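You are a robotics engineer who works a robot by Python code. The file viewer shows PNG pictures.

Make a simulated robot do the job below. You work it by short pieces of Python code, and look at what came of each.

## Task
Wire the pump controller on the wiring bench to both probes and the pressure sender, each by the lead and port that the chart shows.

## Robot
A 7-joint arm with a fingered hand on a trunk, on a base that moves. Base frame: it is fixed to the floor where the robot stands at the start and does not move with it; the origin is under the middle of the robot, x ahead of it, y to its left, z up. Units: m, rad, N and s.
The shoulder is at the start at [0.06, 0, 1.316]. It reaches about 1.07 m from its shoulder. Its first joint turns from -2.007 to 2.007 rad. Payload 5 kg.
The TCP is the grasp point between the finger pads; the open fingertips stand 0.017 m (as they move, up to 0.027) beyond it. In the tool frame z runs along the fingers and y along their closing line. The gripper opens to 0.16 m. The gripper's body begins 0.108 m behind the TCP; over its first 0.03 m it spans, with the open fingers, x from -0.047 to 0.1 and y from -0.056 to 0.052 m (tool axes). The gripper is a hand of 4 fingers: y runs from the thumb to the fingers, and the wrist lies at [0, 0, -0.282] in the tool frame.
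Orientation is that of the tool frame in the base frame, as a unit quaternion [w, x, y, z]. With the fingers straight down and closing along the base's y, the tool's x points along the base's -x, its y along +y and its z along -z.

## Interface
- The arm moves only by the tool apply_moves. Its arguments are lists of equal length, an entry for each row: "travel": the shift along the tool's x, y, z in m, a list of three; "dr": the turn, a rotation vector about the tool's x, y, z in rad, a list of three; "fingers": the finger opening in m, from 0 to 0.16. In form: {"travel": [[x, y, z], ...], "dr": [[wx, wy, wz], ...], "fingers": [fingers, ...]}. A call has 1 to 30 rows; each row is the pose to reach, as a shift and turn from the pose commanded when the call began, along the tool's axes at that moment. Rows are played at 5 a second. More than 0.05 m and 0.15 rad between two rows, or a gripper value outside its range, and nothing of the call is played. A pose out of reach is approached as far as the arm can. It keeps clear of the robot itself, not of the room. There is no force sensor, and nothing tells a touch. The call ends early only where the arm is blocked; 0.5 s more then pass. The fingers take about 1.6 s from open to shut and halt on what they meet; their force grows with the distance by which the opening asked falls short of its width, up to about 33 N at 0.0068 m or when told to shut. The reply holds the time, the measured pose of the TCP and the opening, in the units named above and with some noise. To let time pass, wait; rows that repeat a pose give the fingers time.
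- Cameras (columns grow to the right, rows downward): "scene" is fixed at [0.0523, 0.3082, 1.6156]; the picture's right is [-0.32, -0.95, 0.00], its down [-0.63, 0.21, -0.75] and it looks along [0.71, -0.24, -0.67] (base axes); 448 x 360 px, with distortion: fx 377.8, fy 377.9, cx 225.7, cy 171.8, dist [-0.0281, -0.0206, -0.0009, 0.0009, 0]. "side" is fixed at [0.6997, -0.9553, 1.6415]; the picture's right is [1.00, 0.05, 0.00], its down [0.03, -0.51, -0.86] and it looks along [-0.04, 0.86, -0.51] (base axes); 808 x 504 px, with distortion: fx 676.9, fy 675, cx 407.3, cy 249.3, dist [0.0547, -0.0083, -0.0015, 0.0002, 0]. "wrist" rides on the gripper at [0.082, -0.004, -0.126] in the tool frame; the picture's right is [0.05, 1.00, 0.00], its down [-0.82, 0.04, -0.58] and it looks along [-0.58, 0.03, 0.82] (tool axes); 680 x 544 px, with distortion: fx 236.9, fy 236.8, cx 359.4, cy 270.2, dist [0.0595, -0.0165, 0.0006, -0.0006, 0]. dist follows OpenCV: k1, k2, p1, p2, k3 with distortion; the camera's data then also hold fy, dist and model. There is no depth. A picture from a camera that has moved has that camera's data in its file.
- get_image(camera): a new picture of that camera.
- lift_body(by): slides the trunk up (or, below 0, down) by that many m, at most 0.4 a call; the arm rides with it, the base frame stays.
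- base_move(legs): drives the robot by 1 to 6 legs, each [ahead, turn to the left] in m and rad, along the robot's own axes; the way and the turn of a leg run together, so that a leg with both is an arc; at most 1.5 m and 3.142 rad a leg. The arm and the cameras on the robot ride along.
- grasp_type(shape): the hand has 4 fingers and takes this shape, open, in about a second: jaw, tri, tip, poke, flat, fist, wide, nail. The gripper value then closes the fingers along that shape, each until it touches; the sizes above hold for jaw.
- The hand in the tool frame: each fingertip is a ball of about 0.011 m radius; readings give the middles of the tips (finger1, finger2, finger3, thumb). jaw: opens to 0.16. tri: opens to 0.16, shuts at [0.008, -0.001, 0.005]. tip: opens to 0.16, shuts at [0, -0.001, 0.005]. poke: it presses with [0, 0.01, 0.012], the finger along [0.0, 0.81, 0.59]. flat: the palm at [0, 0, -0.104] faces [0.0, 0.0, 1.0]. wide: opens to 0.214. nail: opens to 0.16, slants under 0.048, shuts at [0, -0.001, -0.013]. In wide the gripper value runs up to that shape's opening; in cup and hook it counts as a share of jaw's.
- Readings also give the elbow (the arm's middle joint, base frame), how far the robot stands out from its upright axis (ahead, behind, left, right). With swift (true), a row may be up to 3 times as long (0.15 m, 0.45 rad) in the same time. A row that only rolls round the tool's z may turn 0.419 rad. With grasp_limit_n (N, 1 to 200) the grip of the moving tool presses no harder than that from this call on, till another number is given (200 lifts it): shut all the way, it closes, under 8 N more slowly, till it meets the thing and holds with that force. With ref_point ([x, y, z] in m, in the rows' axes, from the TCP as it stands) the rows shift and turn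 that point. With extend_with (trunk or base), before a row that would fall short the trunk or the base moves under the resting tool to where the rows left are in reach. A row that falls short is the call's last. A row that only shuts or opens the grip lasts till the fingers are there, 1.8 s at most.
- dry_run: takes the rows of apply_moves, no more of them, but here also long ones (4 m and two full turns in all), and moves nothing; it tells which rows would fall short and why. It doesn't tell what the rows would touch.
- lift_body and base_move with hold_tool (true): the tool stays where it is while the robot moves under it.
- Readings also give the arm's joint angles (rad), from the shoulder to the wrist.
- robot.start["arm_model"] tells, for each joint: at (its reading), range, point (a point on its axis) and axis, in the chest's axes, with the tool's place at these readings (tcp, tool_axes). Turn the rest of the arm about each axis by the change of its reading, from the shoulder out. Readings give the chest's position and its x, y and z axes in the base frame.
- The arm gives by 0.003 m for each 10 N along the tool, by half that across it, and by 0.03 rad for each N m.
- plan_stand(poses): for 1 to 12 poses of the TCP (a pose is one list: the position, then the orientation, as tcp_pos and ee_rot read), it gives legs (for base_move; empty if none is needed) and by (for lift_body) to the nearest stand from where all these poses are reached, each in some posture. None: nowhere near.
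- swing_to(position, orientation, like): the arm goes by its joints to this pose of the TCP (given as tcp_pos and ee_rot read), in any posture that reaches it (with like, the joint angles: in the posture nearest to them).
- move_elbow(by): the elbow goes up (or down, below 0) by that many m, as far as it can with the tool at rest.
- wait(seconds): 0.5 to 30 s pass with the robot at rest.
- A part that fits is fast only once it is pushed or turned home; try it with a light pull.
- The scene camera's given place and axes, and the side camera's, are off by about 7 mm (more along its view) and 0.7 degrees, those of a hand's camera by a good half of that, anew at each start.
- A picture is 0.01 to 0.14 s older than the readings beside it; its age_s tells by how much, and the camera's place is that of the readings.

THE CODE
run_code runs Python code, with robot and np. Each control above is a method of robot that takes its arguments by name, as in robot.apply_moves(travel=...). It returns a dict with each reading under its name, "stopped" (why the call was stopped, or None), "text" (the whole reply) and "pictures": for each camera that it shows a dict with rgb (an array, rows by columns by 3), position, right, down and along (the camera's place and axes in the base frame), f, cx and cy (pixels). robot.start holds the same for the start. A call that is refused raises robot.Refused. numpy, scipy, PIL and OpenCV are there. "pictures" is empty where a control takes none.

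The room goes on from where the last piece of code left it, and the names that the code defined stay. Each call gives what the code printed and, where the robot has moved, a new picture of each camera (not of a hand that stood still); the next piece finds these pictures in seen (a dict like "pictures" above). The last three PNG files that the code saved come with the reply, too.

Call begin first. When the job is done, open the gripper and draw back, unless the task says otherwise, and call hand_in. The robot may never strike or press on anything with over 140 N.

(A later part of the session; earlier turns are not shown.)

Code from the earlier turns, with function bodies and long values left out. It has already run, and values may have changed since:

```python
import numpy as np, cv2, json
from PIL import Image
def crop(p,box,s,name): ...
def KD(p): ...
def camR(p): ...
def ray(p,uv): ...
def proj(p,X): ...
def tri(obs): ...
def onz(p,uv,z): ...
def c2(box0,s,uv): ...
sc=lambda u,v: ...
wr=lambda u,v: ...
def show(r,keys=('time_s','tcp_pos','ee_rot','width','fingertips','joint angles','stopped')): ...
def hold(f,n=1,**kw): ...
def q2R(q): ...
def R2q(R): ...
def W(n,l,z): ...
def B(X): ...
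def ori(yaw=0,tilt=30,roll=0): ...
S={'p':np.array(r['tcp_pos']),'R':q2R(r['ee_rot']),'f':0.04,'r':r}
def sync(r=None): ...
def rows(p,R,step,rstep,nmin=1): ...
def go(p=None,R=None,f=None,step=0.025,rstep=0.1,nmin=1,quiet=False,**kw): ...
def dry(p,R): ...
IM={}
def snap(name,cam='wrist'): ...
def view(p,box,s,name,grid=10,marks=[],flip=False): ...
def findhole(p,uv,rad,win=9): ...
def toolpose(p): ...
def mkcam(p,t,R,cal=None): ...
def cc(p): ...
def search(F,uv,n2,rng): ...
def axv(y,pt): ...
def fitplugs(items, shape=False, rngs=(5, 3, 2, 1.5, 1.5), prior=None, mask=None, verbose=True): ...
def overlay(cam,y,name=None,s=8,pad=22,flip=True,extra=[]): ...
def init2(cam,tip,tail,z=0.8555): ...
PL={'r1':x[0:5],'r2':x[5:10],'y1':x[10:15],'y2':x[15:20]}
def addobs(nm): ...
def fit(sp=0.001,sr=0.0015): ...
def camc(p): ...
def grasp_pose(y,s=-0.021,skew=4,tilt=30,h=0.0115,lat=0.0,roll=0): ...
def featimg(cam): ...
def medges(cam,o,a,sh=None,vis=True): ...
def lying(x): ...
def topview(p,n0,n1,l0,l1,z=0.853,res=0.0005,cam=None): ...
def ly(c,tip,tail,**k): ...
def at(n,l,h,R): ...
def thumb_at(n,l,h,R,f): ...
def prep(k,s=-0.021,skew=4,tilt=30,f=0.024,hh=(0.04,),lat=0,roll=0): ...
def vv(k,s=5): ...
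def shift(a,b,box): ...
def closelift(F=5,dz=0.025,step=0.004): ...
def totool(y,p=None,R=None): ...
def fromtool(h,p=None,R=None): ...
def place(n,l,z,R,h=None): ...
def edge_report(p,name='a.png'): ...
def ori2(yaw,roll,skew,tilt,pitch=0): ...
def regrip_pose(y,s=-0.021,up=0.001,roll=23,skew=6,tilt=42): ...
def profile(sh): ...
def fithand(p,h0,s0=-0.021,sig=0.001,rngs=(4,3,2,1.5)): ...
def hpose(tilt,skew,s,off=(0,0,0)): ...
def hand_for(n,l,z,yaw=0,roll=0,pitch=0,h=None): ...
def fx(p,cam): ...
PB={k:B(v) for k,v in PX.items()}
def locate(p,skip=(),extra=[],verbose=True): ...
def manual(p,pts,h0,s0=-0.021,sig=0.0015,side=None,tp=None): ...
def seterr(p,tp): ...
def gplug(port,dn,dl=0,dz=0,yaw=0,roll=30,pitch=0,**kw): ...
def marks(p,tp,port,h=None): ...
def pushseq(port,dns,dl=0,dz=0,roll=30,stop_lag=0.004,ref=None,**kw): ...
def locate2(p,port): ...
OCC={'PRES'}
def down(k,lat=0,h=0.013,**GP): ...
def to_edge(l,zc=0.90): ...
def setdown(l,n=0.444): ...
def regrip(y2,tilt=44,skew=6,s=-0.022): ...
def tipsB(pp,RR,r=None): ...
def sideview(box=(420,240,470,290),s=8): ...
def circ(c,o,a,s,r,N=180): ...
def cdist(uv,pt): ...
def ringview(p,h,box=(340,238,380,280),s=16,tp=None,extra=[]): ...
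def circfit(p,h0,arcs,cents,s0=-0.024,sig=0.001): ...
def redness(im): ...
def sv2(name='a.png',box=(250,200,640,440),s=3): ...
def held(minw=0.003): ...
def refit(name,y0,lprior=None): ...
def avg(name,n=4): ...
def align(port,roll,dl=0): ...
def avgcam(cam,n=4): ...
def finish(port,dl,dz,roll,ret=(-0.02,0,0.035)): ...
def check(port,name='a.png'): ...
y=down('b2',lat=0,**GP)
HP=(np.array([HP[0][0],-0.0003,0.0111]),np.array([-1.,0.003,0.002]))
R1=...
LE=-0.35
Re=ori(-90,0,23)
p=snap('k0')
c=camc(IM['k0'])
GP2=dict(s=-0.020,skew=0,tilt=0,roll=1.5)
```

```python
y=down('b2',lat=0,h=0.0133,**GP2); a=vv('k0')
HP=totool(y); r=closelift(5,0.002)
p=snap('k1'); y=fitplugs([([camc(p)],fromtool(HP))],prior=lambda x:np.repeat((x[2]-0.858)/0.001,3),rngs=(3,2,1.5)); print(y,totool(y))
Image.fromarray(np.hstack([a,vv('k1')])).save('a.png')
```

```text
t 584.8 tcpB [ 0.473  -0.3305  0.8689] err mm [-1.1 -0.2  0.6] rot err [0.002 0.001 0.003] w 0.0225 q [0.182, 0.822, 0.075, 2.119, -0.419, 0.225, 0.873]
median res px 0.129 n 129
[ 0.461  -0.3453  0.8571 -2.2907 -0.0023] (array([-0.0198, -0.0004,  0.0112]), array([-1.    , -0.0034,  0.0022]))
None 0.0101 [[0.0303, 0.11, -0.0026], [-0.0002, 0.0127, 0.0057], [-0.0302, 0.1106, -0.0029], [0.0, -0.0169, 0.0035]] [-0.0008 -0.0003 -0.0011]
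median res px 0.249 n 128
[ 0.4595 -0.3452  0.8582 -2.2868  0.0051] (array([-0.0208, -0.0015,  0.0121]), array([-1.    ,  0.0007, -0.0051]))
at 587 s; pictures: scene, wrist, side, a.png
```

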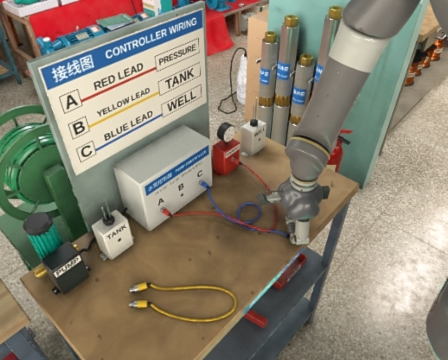

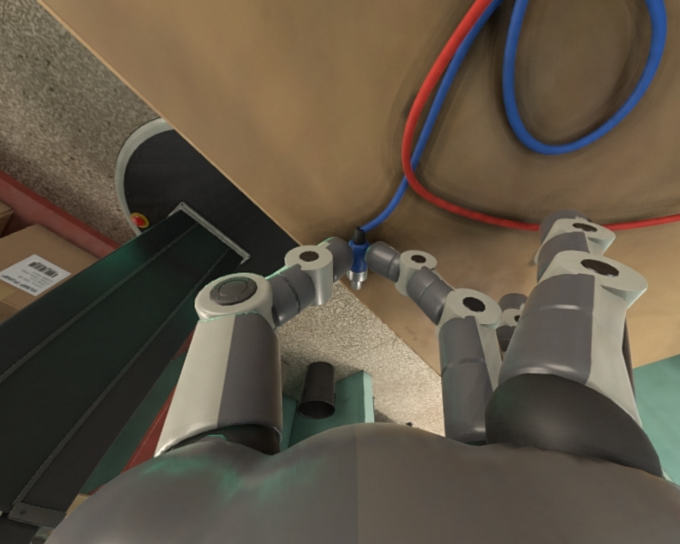

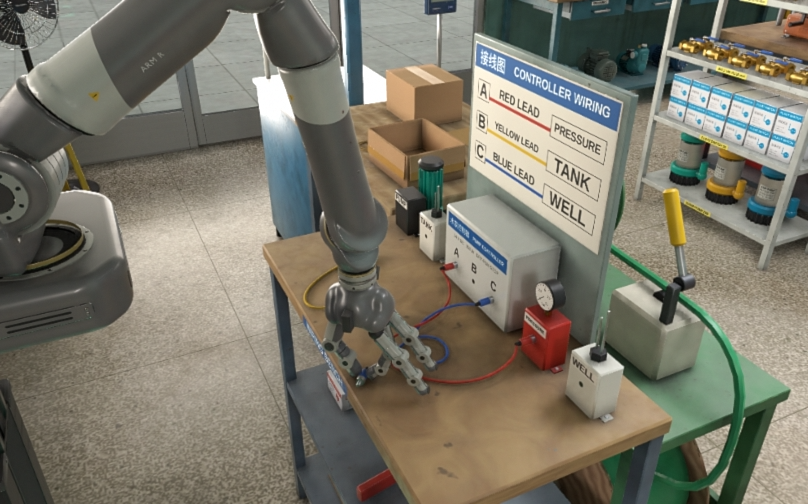

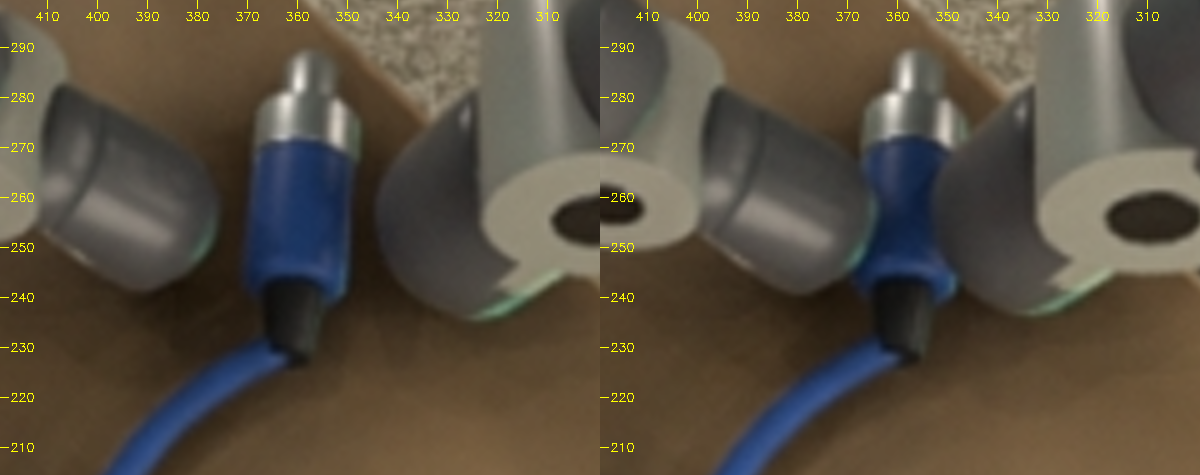

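```python
HP=(np.array([-0.0205,-0.0013,0.0113]),np.array([-1.,0.0,0.0]))
LE=-0.335
R1=ori(-92,0,1.5); r=go(place(0.452,-0.34,0.8588,R1),R1,step=0.003,rstep=0.04); held(0.005)
R1=ori(-90,0,5); r=go(place(0.4445,LE,0.8588,R1),R1,step=0.002,rstep=0.04); held(0.005)
Re=ori(-90,0,23); r=go(place(0.4440,LE,0.8582,Re),Re,step=0.002,rstep=0.04); held(0.005)
p=snap('k0'); edge_report(p,None)
y=fitplugs([([camc(p)],fromtool(HP))],prior=lambda x:np.repeat((x[2]-0.858)/0.001,3),rngs=(3,2,1.5)); print(y,totool(y))
Image.fromarray(np.hstack([vv('k0'),cv2.resize(overlay(camc(p),y),(475,475))])).save('a.png')
```

```text
t 590.5 tcpB [ 0.4552 -0.3203  0.8699] err mm [ 1.4 -0.8 -0.2] rot err [-0.    -0.004 -0.   ] w 0.01 q [0.229, 0.806, 0.133, 2.189, -0.696, 0.176, 0.487]
t 591.9 tcpB [ 0.4445 -0.3154  0.87  ] err mm [-0.3 -0.9 -0.2] rot err [-0.     0.001 -0.004] w 0.01 q [0.124, 0.785, 0.026, 2.26, -0.675, 0.014, 0.553]
t 593.9 tcpB [ 0.4408 -0.3155  0.8701] err mm [ 0. -1.  1.] rot err [-0.003  0.002 -0.004] w 0.0097 q [-0.229, 0.881, -0.328, 2.466, -0.204, -0.728, 0.618]
edges [(np.float64(0.4504), np.float64(8.1)), (np.float64(0.4422), np.float64(1.1)), (np.float64(0.4386), np.float64(-1.3)), (np.float64(0.4352), np.float64(10.0)), (np.float64(0.429), np.float64(-12.5))]
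median res px 0.24 n 129
[ 0.443  -0.3347  0.8579 -1.6226  0.0197] (array([-0.0202, -0.0024,  0.0112]), array([-0.9985, -0.04  , -0.0383]))
at 594 s; pictures: scene, wrist, side, a.png
```

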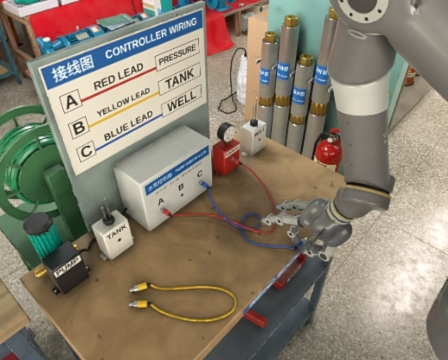

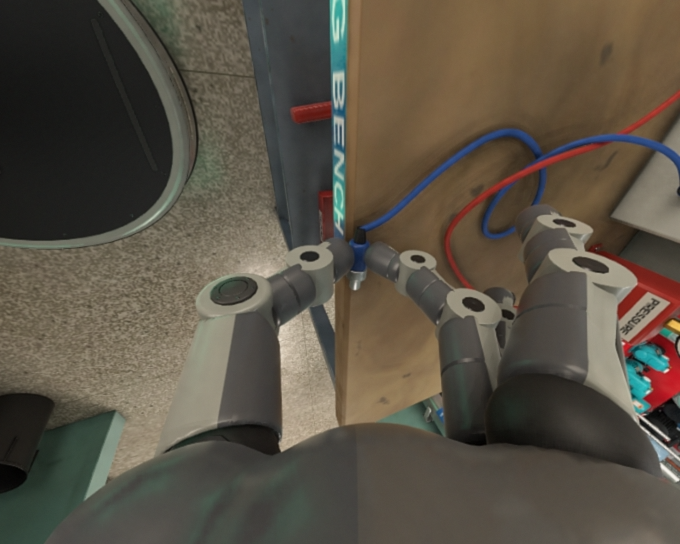

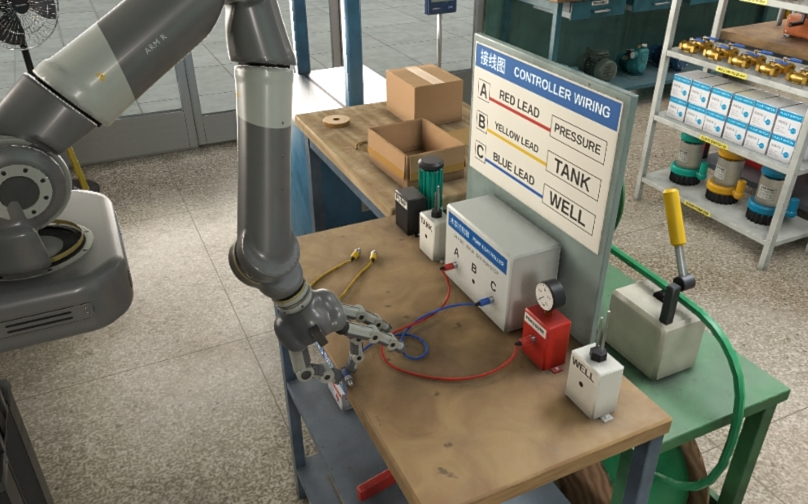

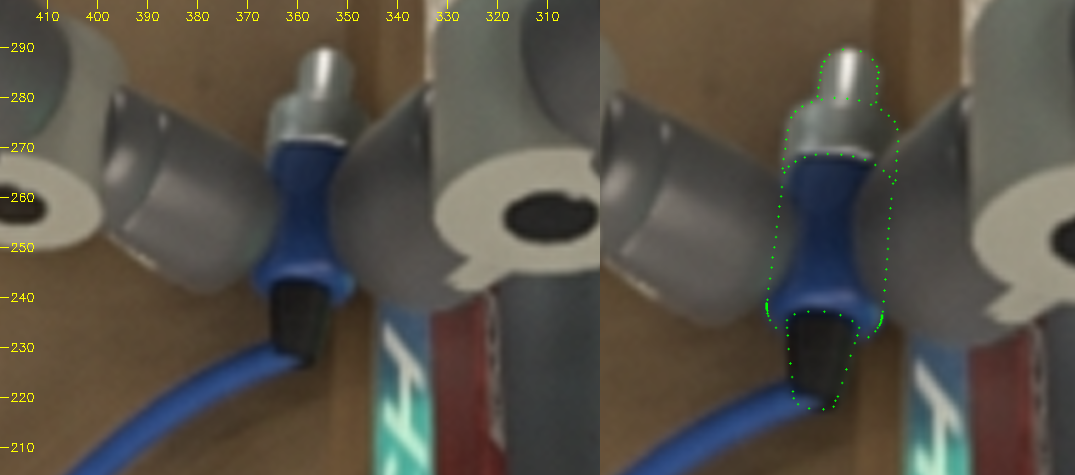

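```python
yy=np.array([0.4443,-0.3347,0.857,-np.pi/2,0])
pg,Rg=regrip_pose(yy,s=-0.0205,up=0.0005,tilt=0,skew=0)
print(B(pg-S['p']))
r=go(S['p']+[0,0,-0.001],quiet=True)
r=go(pg,Rg,step=0.001,grasp_limit_n=1.5); print(r['fingertips'])
y3,a=refit('k0',np.r_[y[:2],0.857,y[3],0])
Image.fromarray(np.hstack([vv('k0'),a])).save('a.png')
```

```text
[ 0.0018  0.0003 -0.0069]
t 595.8 tcpB [ 0.4435 -0.3157  0.8638] err mm [ 0.8 -1.5  1.5] rot err [-0.003 -0.001 -0.005] w 0.0109 q [-0.227, 0.901, -0.323, 2.454, -0.19, -0.738, 0.618]
[[0.0299, 0.1171, -0.0082], [0.0004, 0.016, 0.0064], [-0.0298, 0.1184, -0.0087], [0.0003, -0.0174, 0.0032]]
median res px 0.3 n 133
[ 0.4451 -0.3352  0.8559 -1.621   0.009 ] -92.9 (array([-0.021 , -0.0002,  0.0069]), array([-0.9987, -0.0426, -0.0279]))
at 596 s; pictures: scene, wrist, side, a.png
```

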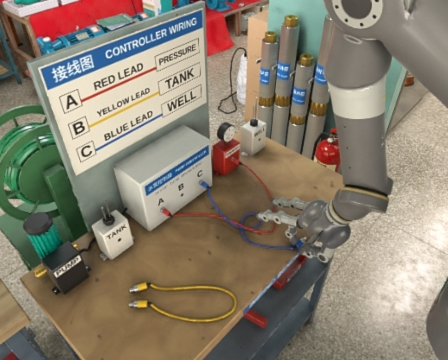

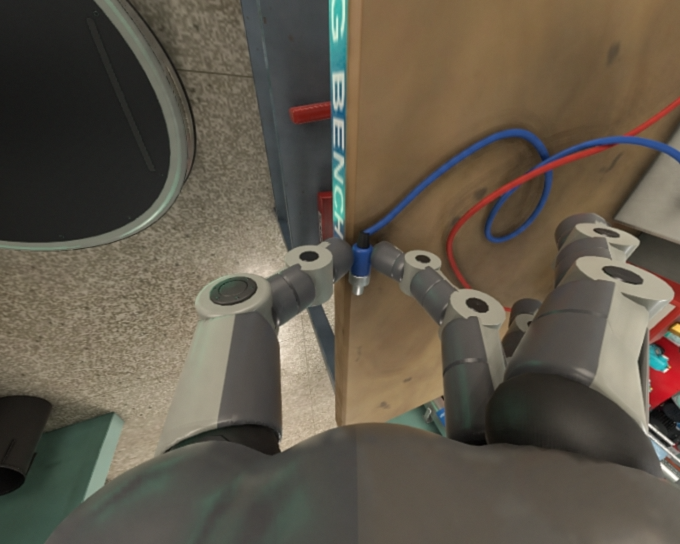

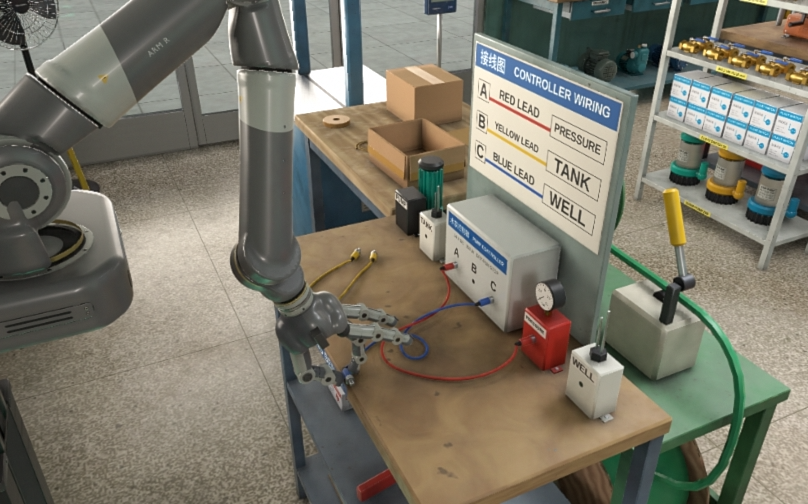

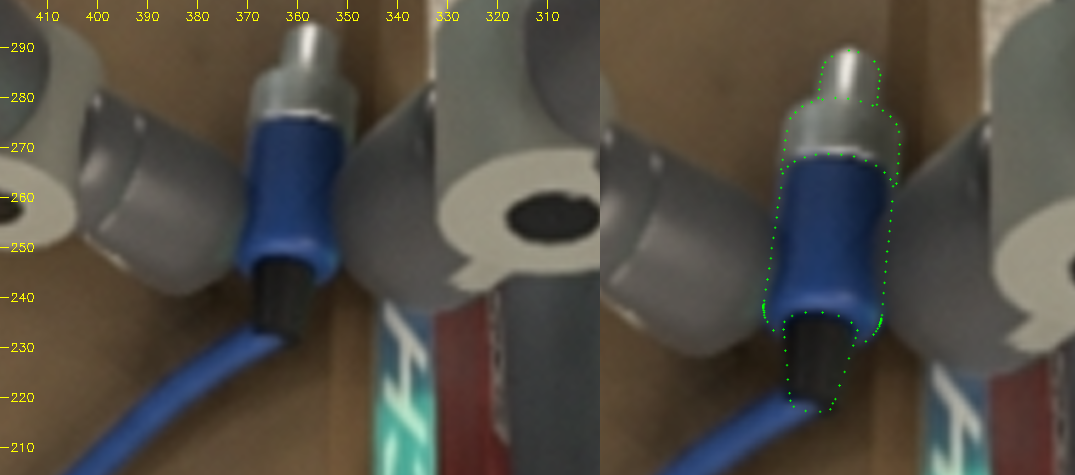

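```python
yy=np.array([0.4443,-0.3350,0.857,-np.pi/2,0])
r=go(*regrip_pose(yy,s=-0.0205,up=0.0003,tilt=22,skew=0),rstep=0.04)
y3,a=refit('k0',y3)
r=go(*regrip_pose(yy,s=-0.0205,up=0.0,tilt=44,skew=0),rstep=0.04); print(r['fingertips'])
y4,b=refit('k1',y3,-0.335)
Image.fromarray(np.hstack([a,vv('k1'),b])).save('a.png')
```

```text
t 598.1 tcpB [ 0.4438 -0.3134  0.8626] err mm [ 1.  -0.7  0.9] rot err [ 0.003  0.    -0.002] w 0.011 q [-0.796, 1.042, -0.511, 2.395, 0.365, -0.438, 0.489]
median res px 0.354 n 113
[ 0.4469 -0.3414  0.8511 -1.5982 -0.0043] -91.6 (array([-0.0224, -0.0004,  0.0214]), array([-0.9294, -0.0269,  0.3682]))
t 600.3 tcpB [ 0.4441 -0.3114  0.8605] err mm [ 0.7 -0.4 -0. ] rot err [ 0.002  0.001 -0.001] w 0.0108 q [-1.342, 1.445, -0.787, 2.175, 0.536, 0.215, 0.463]
[[0.0299, 0.1171, -0.0082], [0.0004, 0.016, 0.0064], [-0.0298, 0.1184, -0.0087], [-0.0007, -0.0178, 0.0039]]
median res px 0.298 n 107
[ 0.4473 -0.335   0.8536 -1.5448 -0.0288] -88.5 (array([-0.0118,  0.0009,  0.0223]), array([-0.6934,  0.0127,  0.7205]))
at 600 s; pictures: scene, wrist, side, a.png
```

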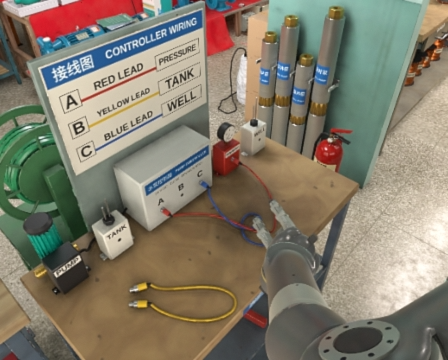

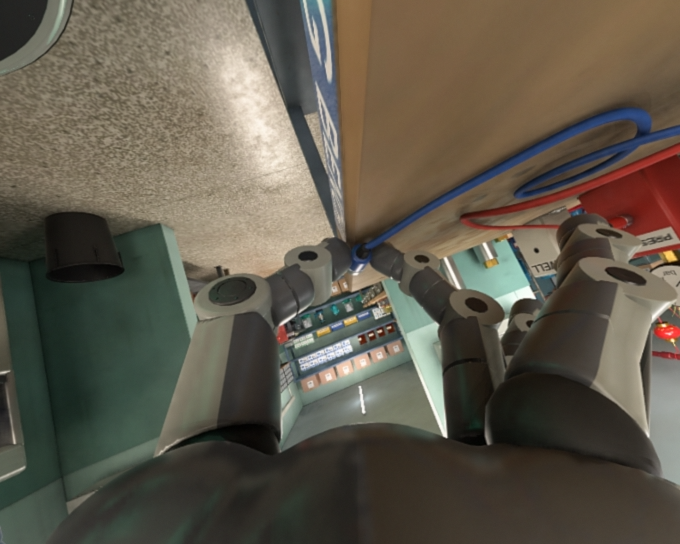

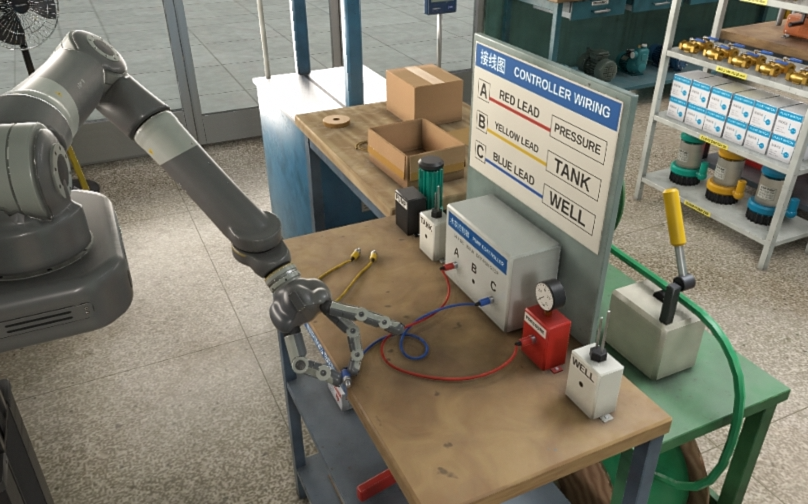

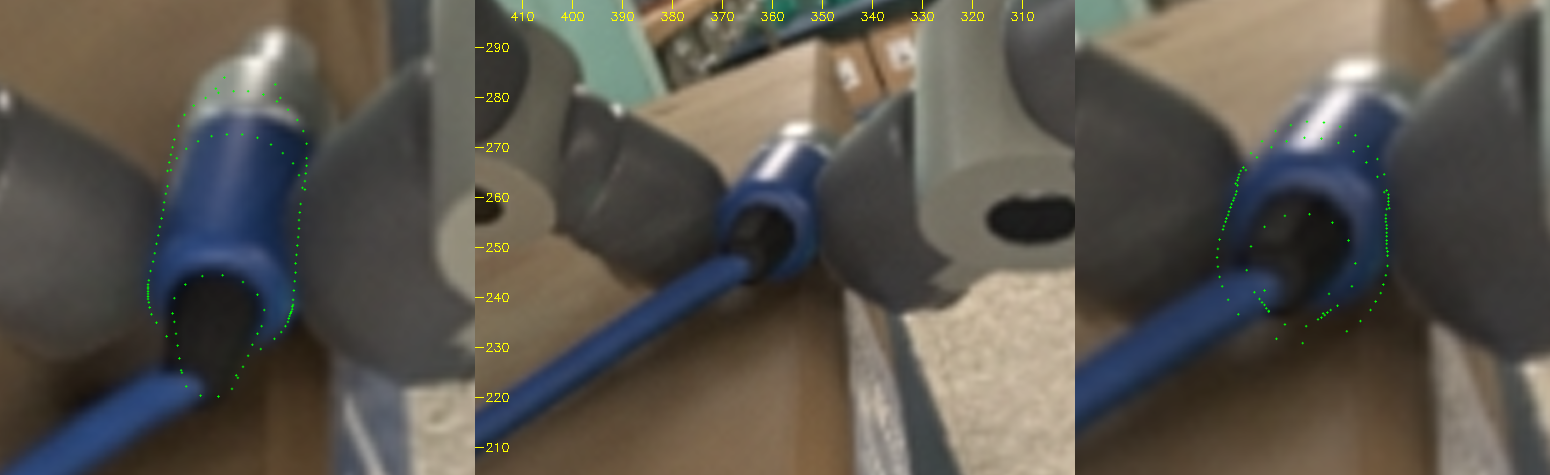

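```python
r=go(f=0.0,nmin=4,grasp_limit_n=20); p=snap('k0')
r=go(S['p']+W(0,0,0.025),step=0.005); p=snap('k1'); print(r['fingertips'])
HP=hpose(39,5,-0.021)
Image.fromarray(np.hstack([view(IM[k],(335,235,385,285),12,None,flip=True,grid=5) for k in('k0','k1')])).save('a.png')
```

```text
t 601.5 tcpB [ 0.4445 -0.3115  0.8607] err mm [ 1.2 -0.4  0.2] rot err [-0.004 -0.001 -0.002] w 0.0089 q [-1.346, 1.449, -0.789, 2.175, 0.536, 0.218, 0.466]
t 603.0 tcpB [ 0.4437 -0.3118  0.8853] err mm [ 0.3 -0.8 -0.2] rot err [0.001 0.003 0.001] w 0.009 q [-1.354, 1.393, -0.82, 2.215, 0.51, 0.227, 0.44]
[[0.0298, 0.0938, 0.0038], [0.0, 0.0147, 0.0061], [-0.0299, 0.095, 0.0046], [0.0005, -0.016, 0.0028]]
at 603 s; pictures: scene, wrist, side, a.png
```

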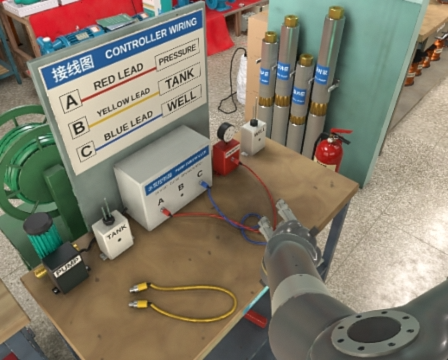

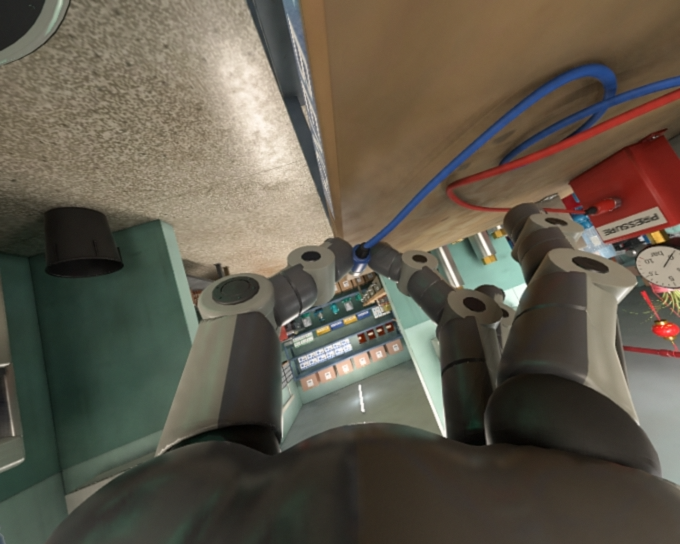

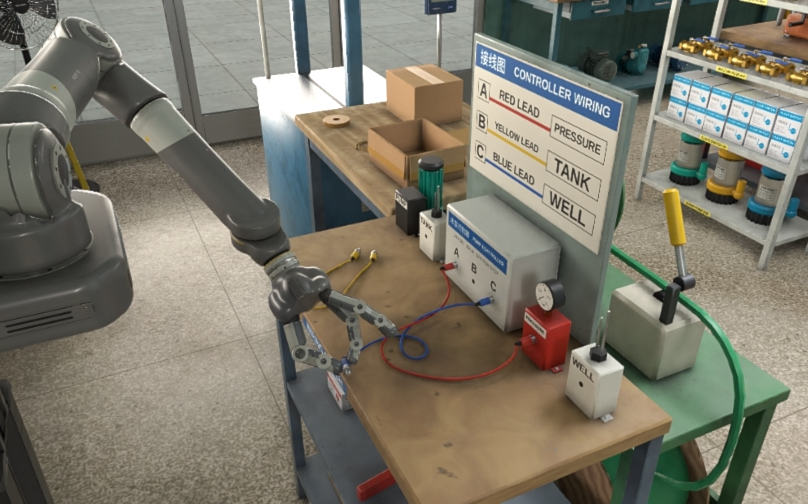

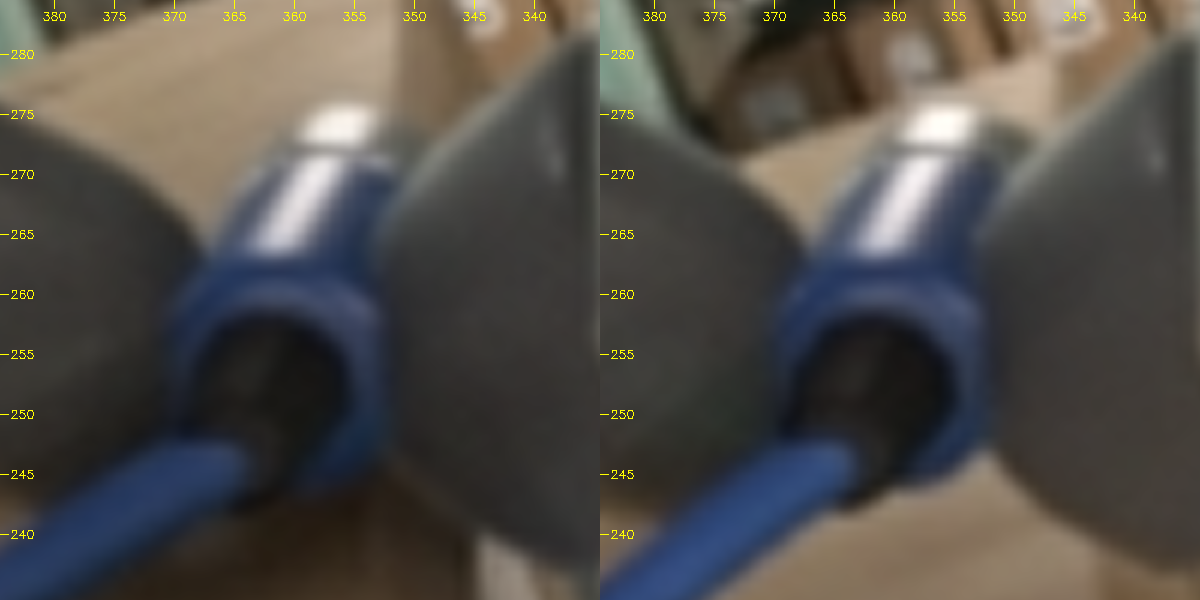

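```python
HP=hpose(37,5.5,-0.023)
ims=[]
for w_ in [(0.47,-0.28,0.95,-75,15),(0.50,-0.19,1.03,-50,10),(0.52,-0.14,1.13,-35,10),(0.51,-0.13,1.20,-35,10)]:
    r=go(*hand_for(*w_),step=0.01,rstep=0.05); held(0.006); ims.append(sv2(None,(280,150,600,420),2.3))
Image.fromarray(np.vstack([np.hstack(ims[:2]),np.hstack(ims[2:])])).save('a.png')
```

```text
t 605.4 tcpB [ 0.4632 -0.2551  0.9527] err mm [ 0.8  0.  -1.2] rot err [-0.002  0.002  0.   ] w 0.009 q [-1.353, 1.045, -0.859, 2.37, 0.302, 0.026, 0.194]
t 608.2 tcpB [ 0.4835 -0.1704  1.0337] err mm [ 0.6 -0.  -0.3] rot err [ 0.    -0.003  0.001] w 0.009 q [-1.545, 0.803, -1.018, 2.416, 0.058, 0.028, -0.047]
t 611.1 tcpB [ 0.4988 -0.126   1.1332] err mm [ 0.4 -0.6 -0.8] rot err [-0.002  0.002 -0.002] w 0.009 q [-1.787, 0.536, -1.302, 2.409, -0.175, 0.154, -0.269]
t 613.4 tcpB [ 0.4886 -0.1149  1.2029] err mm [ 0.2  0.6 -1.1] rot err [ 0.002  0.005 -0.003] w 0.009 q [-1.979, 0.075, -1.344, 2.361, -1.157, 0.646, 0.29]
at 614 s; pictures: scene, wrist, side, a.png
```

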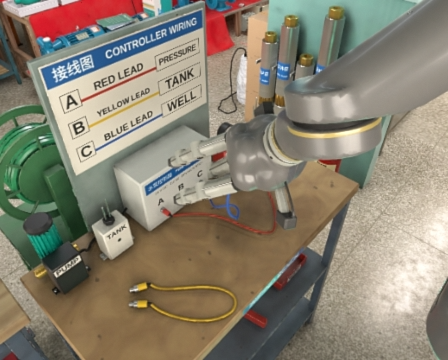

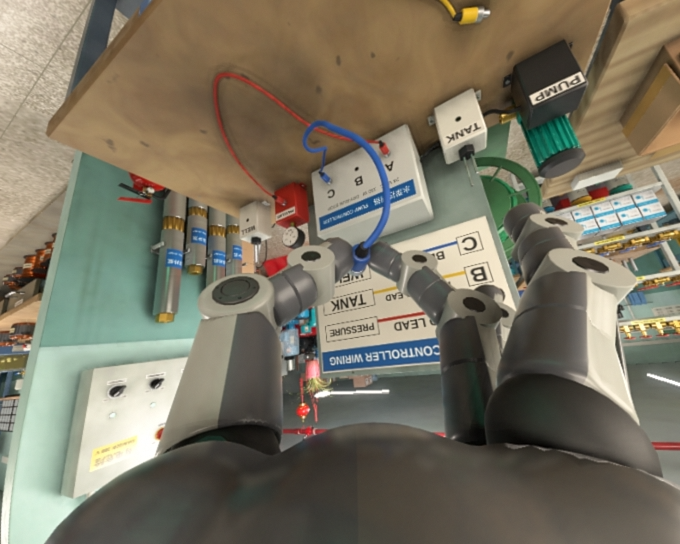

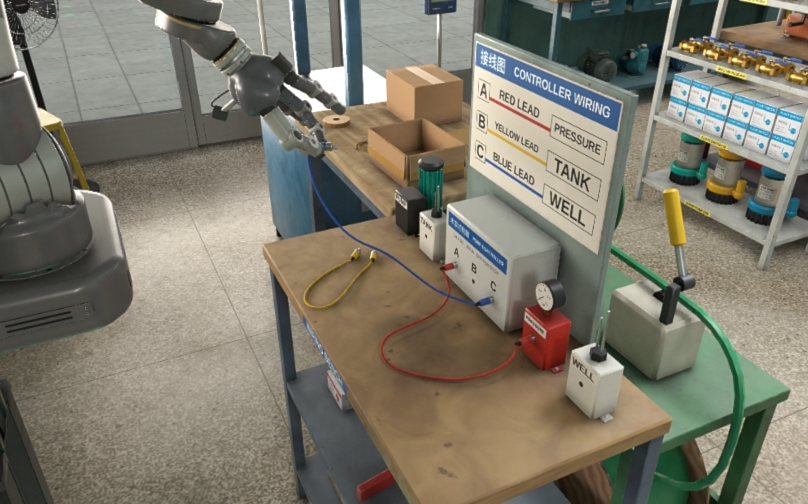

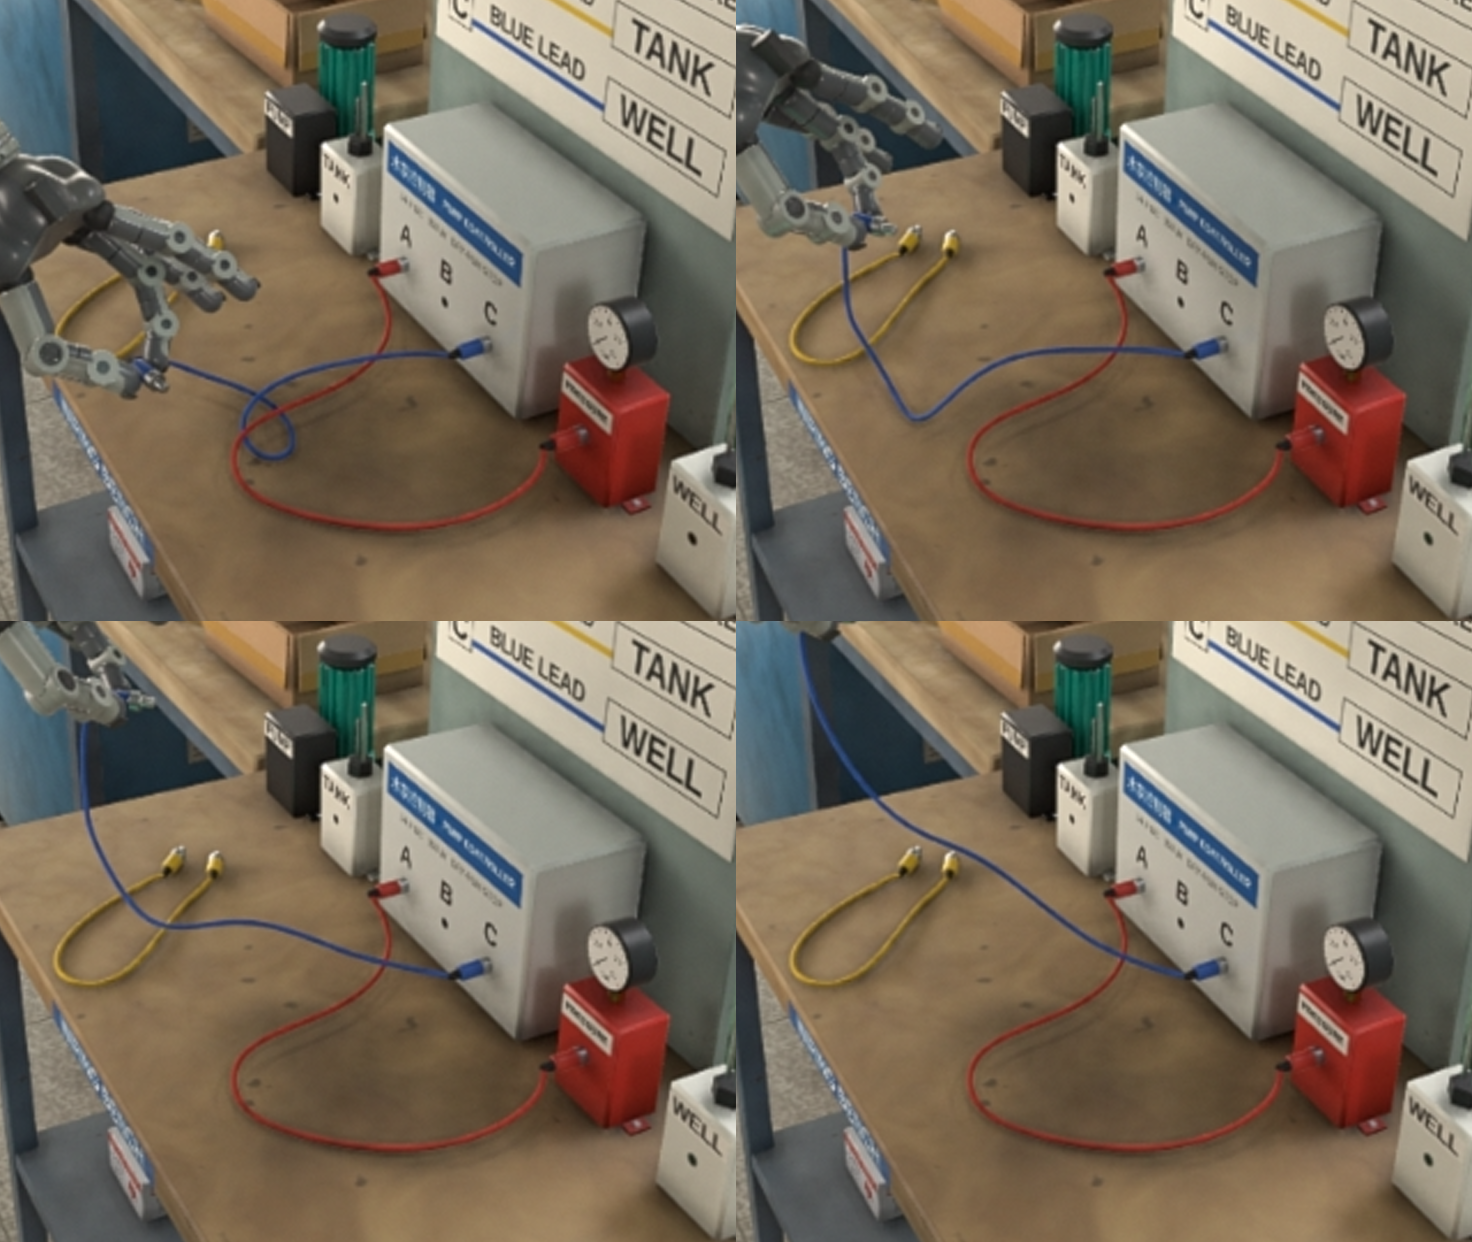

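```python
ims=[]
for w_ in [(0.54,-0.28,1.17,-30,10),(0.57,-0.45,1.13,-20,15)]:
    r=go(*hand_for(*w_),step=0.012,rstep=0.05); held(0.006); ims.append(sv2(None,(320,170,640,440),2.3))
r=robot.move_elbow(by=0.2); print(r['joint angles'],r['stopped'],B(np.array(r['tcp_pos'])-S['p']))
for w_ in [(0.62,-0.56,1.03,-8,25)]:
    r=go(*hand_for(*w_),step=0.012,rstep=0.05); held(0.006); ims.append(sv2(None,(320,170,640,440),2.3))
Image.fromarray(np.hstack(ims)).save('a.png')
dry(*hand_for(*PB['WELL'],0,30)); print(tipsB(*hand_for(*PB['WELL'],0,30)))
```

```text
t 616.7 tcpB [ 0.5179 -0.268   1.1737] err mm [ 0.7 -0.6 -0.3] rot err [-0.008  0.001 -0.002] w 0.009 q [-1.478, -0.072, -1.302, 2.506, -1.67, 0.337, 0.457]
t 625.2 tcpB [ 0.5463 -0.4418  1.1329] err mm [ 1.1  0.1 -1. ] rot err [-0.001 -0.003 -0.003] w 0.0088 q [1.522, 0.464, 1.127, 2.367, -2.88, 0.054, 1.038]
[1.52, 0.466, 1.126, 2.367, -2.88, 0.054, 1.038] None [-0.0003 -0.0008  0.0003]
t 628.9 tcpB [ 0.5953 -0.5587  1.0348] err mm [ 1.3 -0.8  1.1] rot err [-0.002 -0.002  0.001] w 0.0088 q [1.382, 0.93, 0.768, 1.876, -2.478, -0.414, 0.422]
every row is in reach
fingertips at the last pose, as now bent (base frame): [[0.84, -0.063, 0.93], [0.905, -0.112, 0.906], [0.889, -0.05, 0.964], [0.919, -0.136, 0.893]]
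[[ 0.7041 -0.4616  0.9304]
 [ 0.7367 -0.5357  0.9062]
 [ 0.7519 -0.4742  0.9639]
 [ 0.7373 -0.5636  0.8928]]
at 629 s; pictures: scene, wrist, side
```

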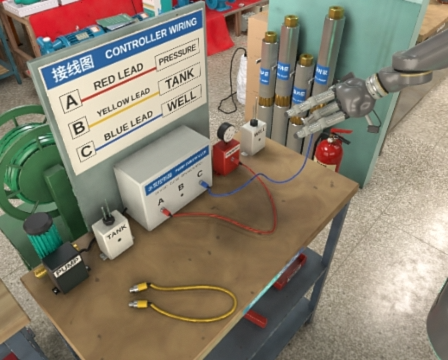

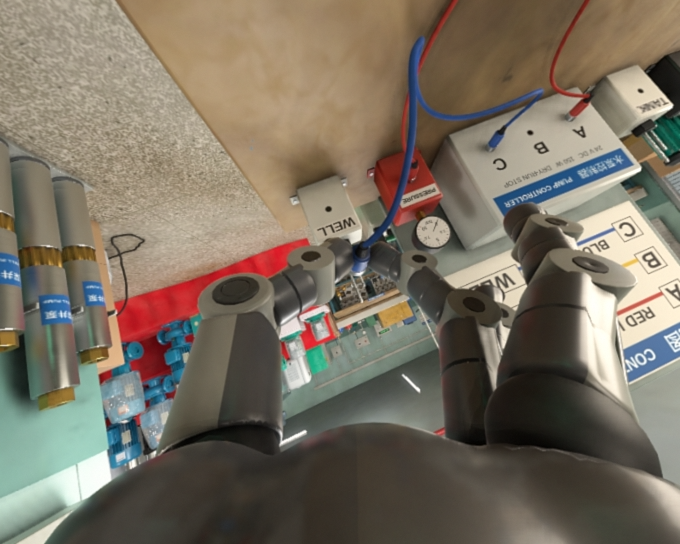

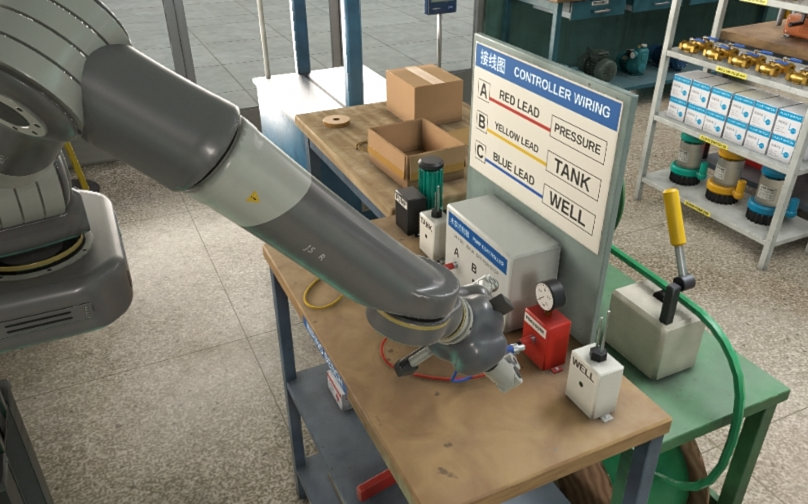

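```python
r=robot.move_elbow(by=0.2); print(r['joint angles'],r['stopped'],B(np.array(r['tcp_pos'])-S['p']))
r=go(*hand_for(0.68,PB['WELL'][1],0.94,0,30),step=0.012,rstep=0.05)
a=sv2(None,(320,220,640,440),2.5)
r=gplug('WELL',-0.028,0,-0.010,roll=30,step=0.008); print(tipsB(S['p'],S['R']))
p=snap('i2'); tp=locate(p,skip=OCC); seterr(p,tp)
r=gplug('WELL',-0.022,0,-0.004,roll=30,step=0.004)
p=avg('j1')
Image.fromarray(np.hstack([view(IM[k],(340,238,380,282),16,None,flip=True,grid=5) for k in('i2','j1')])).save('a.png')
```

```text
[0.902, 0.749, 0.154, 1.878, -1.653, -0.785, 0.04] None [ 0.0017 -0.0008  0.0013]
t 633.3 tcpB [ 0.6537 -0.5513  0.9421] err mm [-0.3 -0.2 -1.5] rot err [-0.004  0.003  0.001] w 0.0088 q [0.829, 1.075, 0.138, 1.52, -1.749, -0.929, 0.175]
t 635.7 tcpB [ 0.7067 -0.5524  0.8934] err mm [ 0.2 -1.2  0.5] rot err [-0.004  0.003  0.001] w 0.0088 q [0.752, 1.253, 0.122, 1.278, -1.763, -0.932, 0.26]
[[ 0.6761 -0.4616  0.9204]
 [ 0.7087 -0.5357  0.8962]
 [ 0.7239 -0.4742  0.9539]
 [ 0.711  -0.5628  0.8818]]
locate [('WELL', array([358.7, 287.6]))] d mm [ 0.2216 -1.5732 -0.6944] rot [ 0.0001  0.0004 -0.0009] res [-0.2  0. ]
t 636.9 tcpB [ 0.7137 -0.5505  0.8993] err mm [ 1.4 -1.  -0.3] rot err [-0.005  0.001 -0.001] w 0.0088 q [0.742, 1.243, 0.12, 1.276, -1.765, -0.932, 0.278]
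at 637 s; pictures: scene, wrist, side, a.png
```

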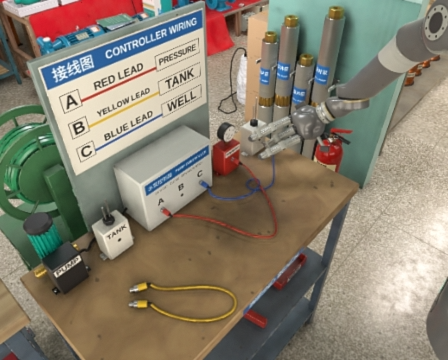

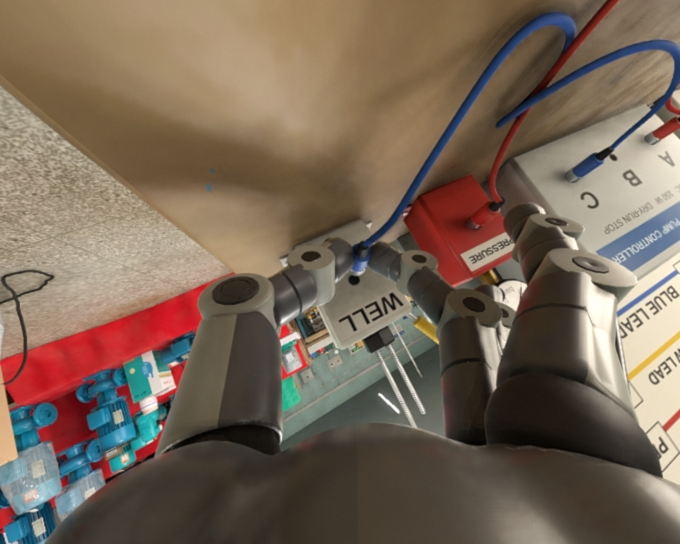

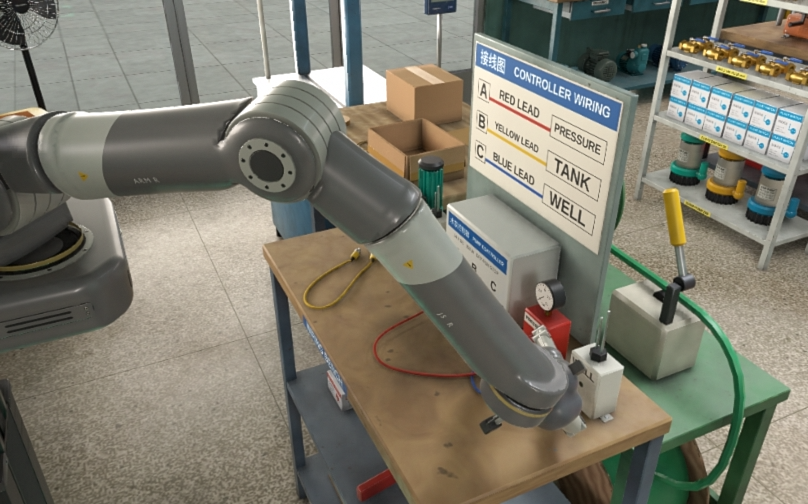

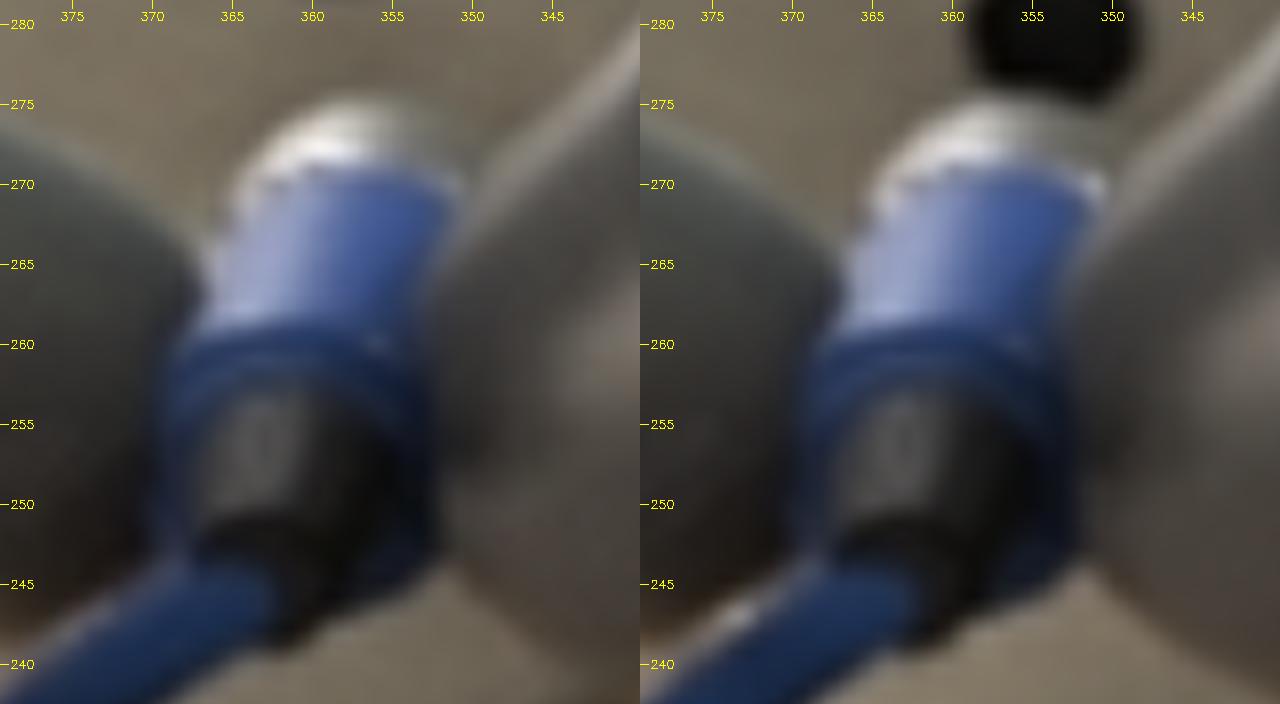

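```python
p=IM['j1']
arcs={'col':[(364.3,271.0),(362,273.7),(359,275.2),(356,275.7),(353,275.2),(350.5,274.3)],'red':[(364.5,268),(362,270.3),(358,271.5),(354,271.0),(351.5,269.3)]}
h3=circfit(p,HP,arcs,{'rel':(361.2,250.9),'tail':(362.9,245.1)},s0=-0.0225)
Image.fromarray(ringview(p,h3,box=(340,238,380,282))).save('b.png')
print(tipsB(*hand_for(*(PB['WELL']+[0.004,0,0]),0,30,h=h3)))
HP=h3
r=gplug('WELL',-0.022,0,-0.012,roll=30,step=0.004)
align('WELL',30)
```

```text
res [ 0.3  0.3  0.1  0.3  0.3  0.9 -0.8 -0.5 -0.2 -0.  -0.8 -0.9  0.7  0.6 -0.7 -0.1] 
plug [ 0.7379 -0.5472  0.8958 -0.0117  0.0405] [-0.6677  2.3198] hand: tilt 34.6 skew 5.0 s -22.6 off [-0.8 -0.1 -1.2]
[[ 0.7087 -0.4627  0.9327]
 [ 0.7412 -0.5365  0.9074]
 [ 0.7579 -0.4746  0.9642]
 [ 0.7432 -0.5636  0.8931]]
t 637.8 tcpB [ 0.7141 -0.553   0.8934] err mm [ 1.3 -2.7  0.4] rot err [-0.002 -0.002 -0.002] w 0.0088 q [0.717, 1.26, 0.093, 1.23, -1.798, -0.96, 0.353]
locate [('WELL', array([359.4, 285.2]))] d mm [ 0.4435 -1.3649  0.41  ] rot [ 0.0001 -0.0002 -0.0006] res [-0.1  0.1]
[-0.0158  0.0002 -0.0109] [ 0.0772 -0.1551]
[-0.015  0.    -0.005]
at 639 s; pictures: scene, wrist, side, b.png, a.png
```

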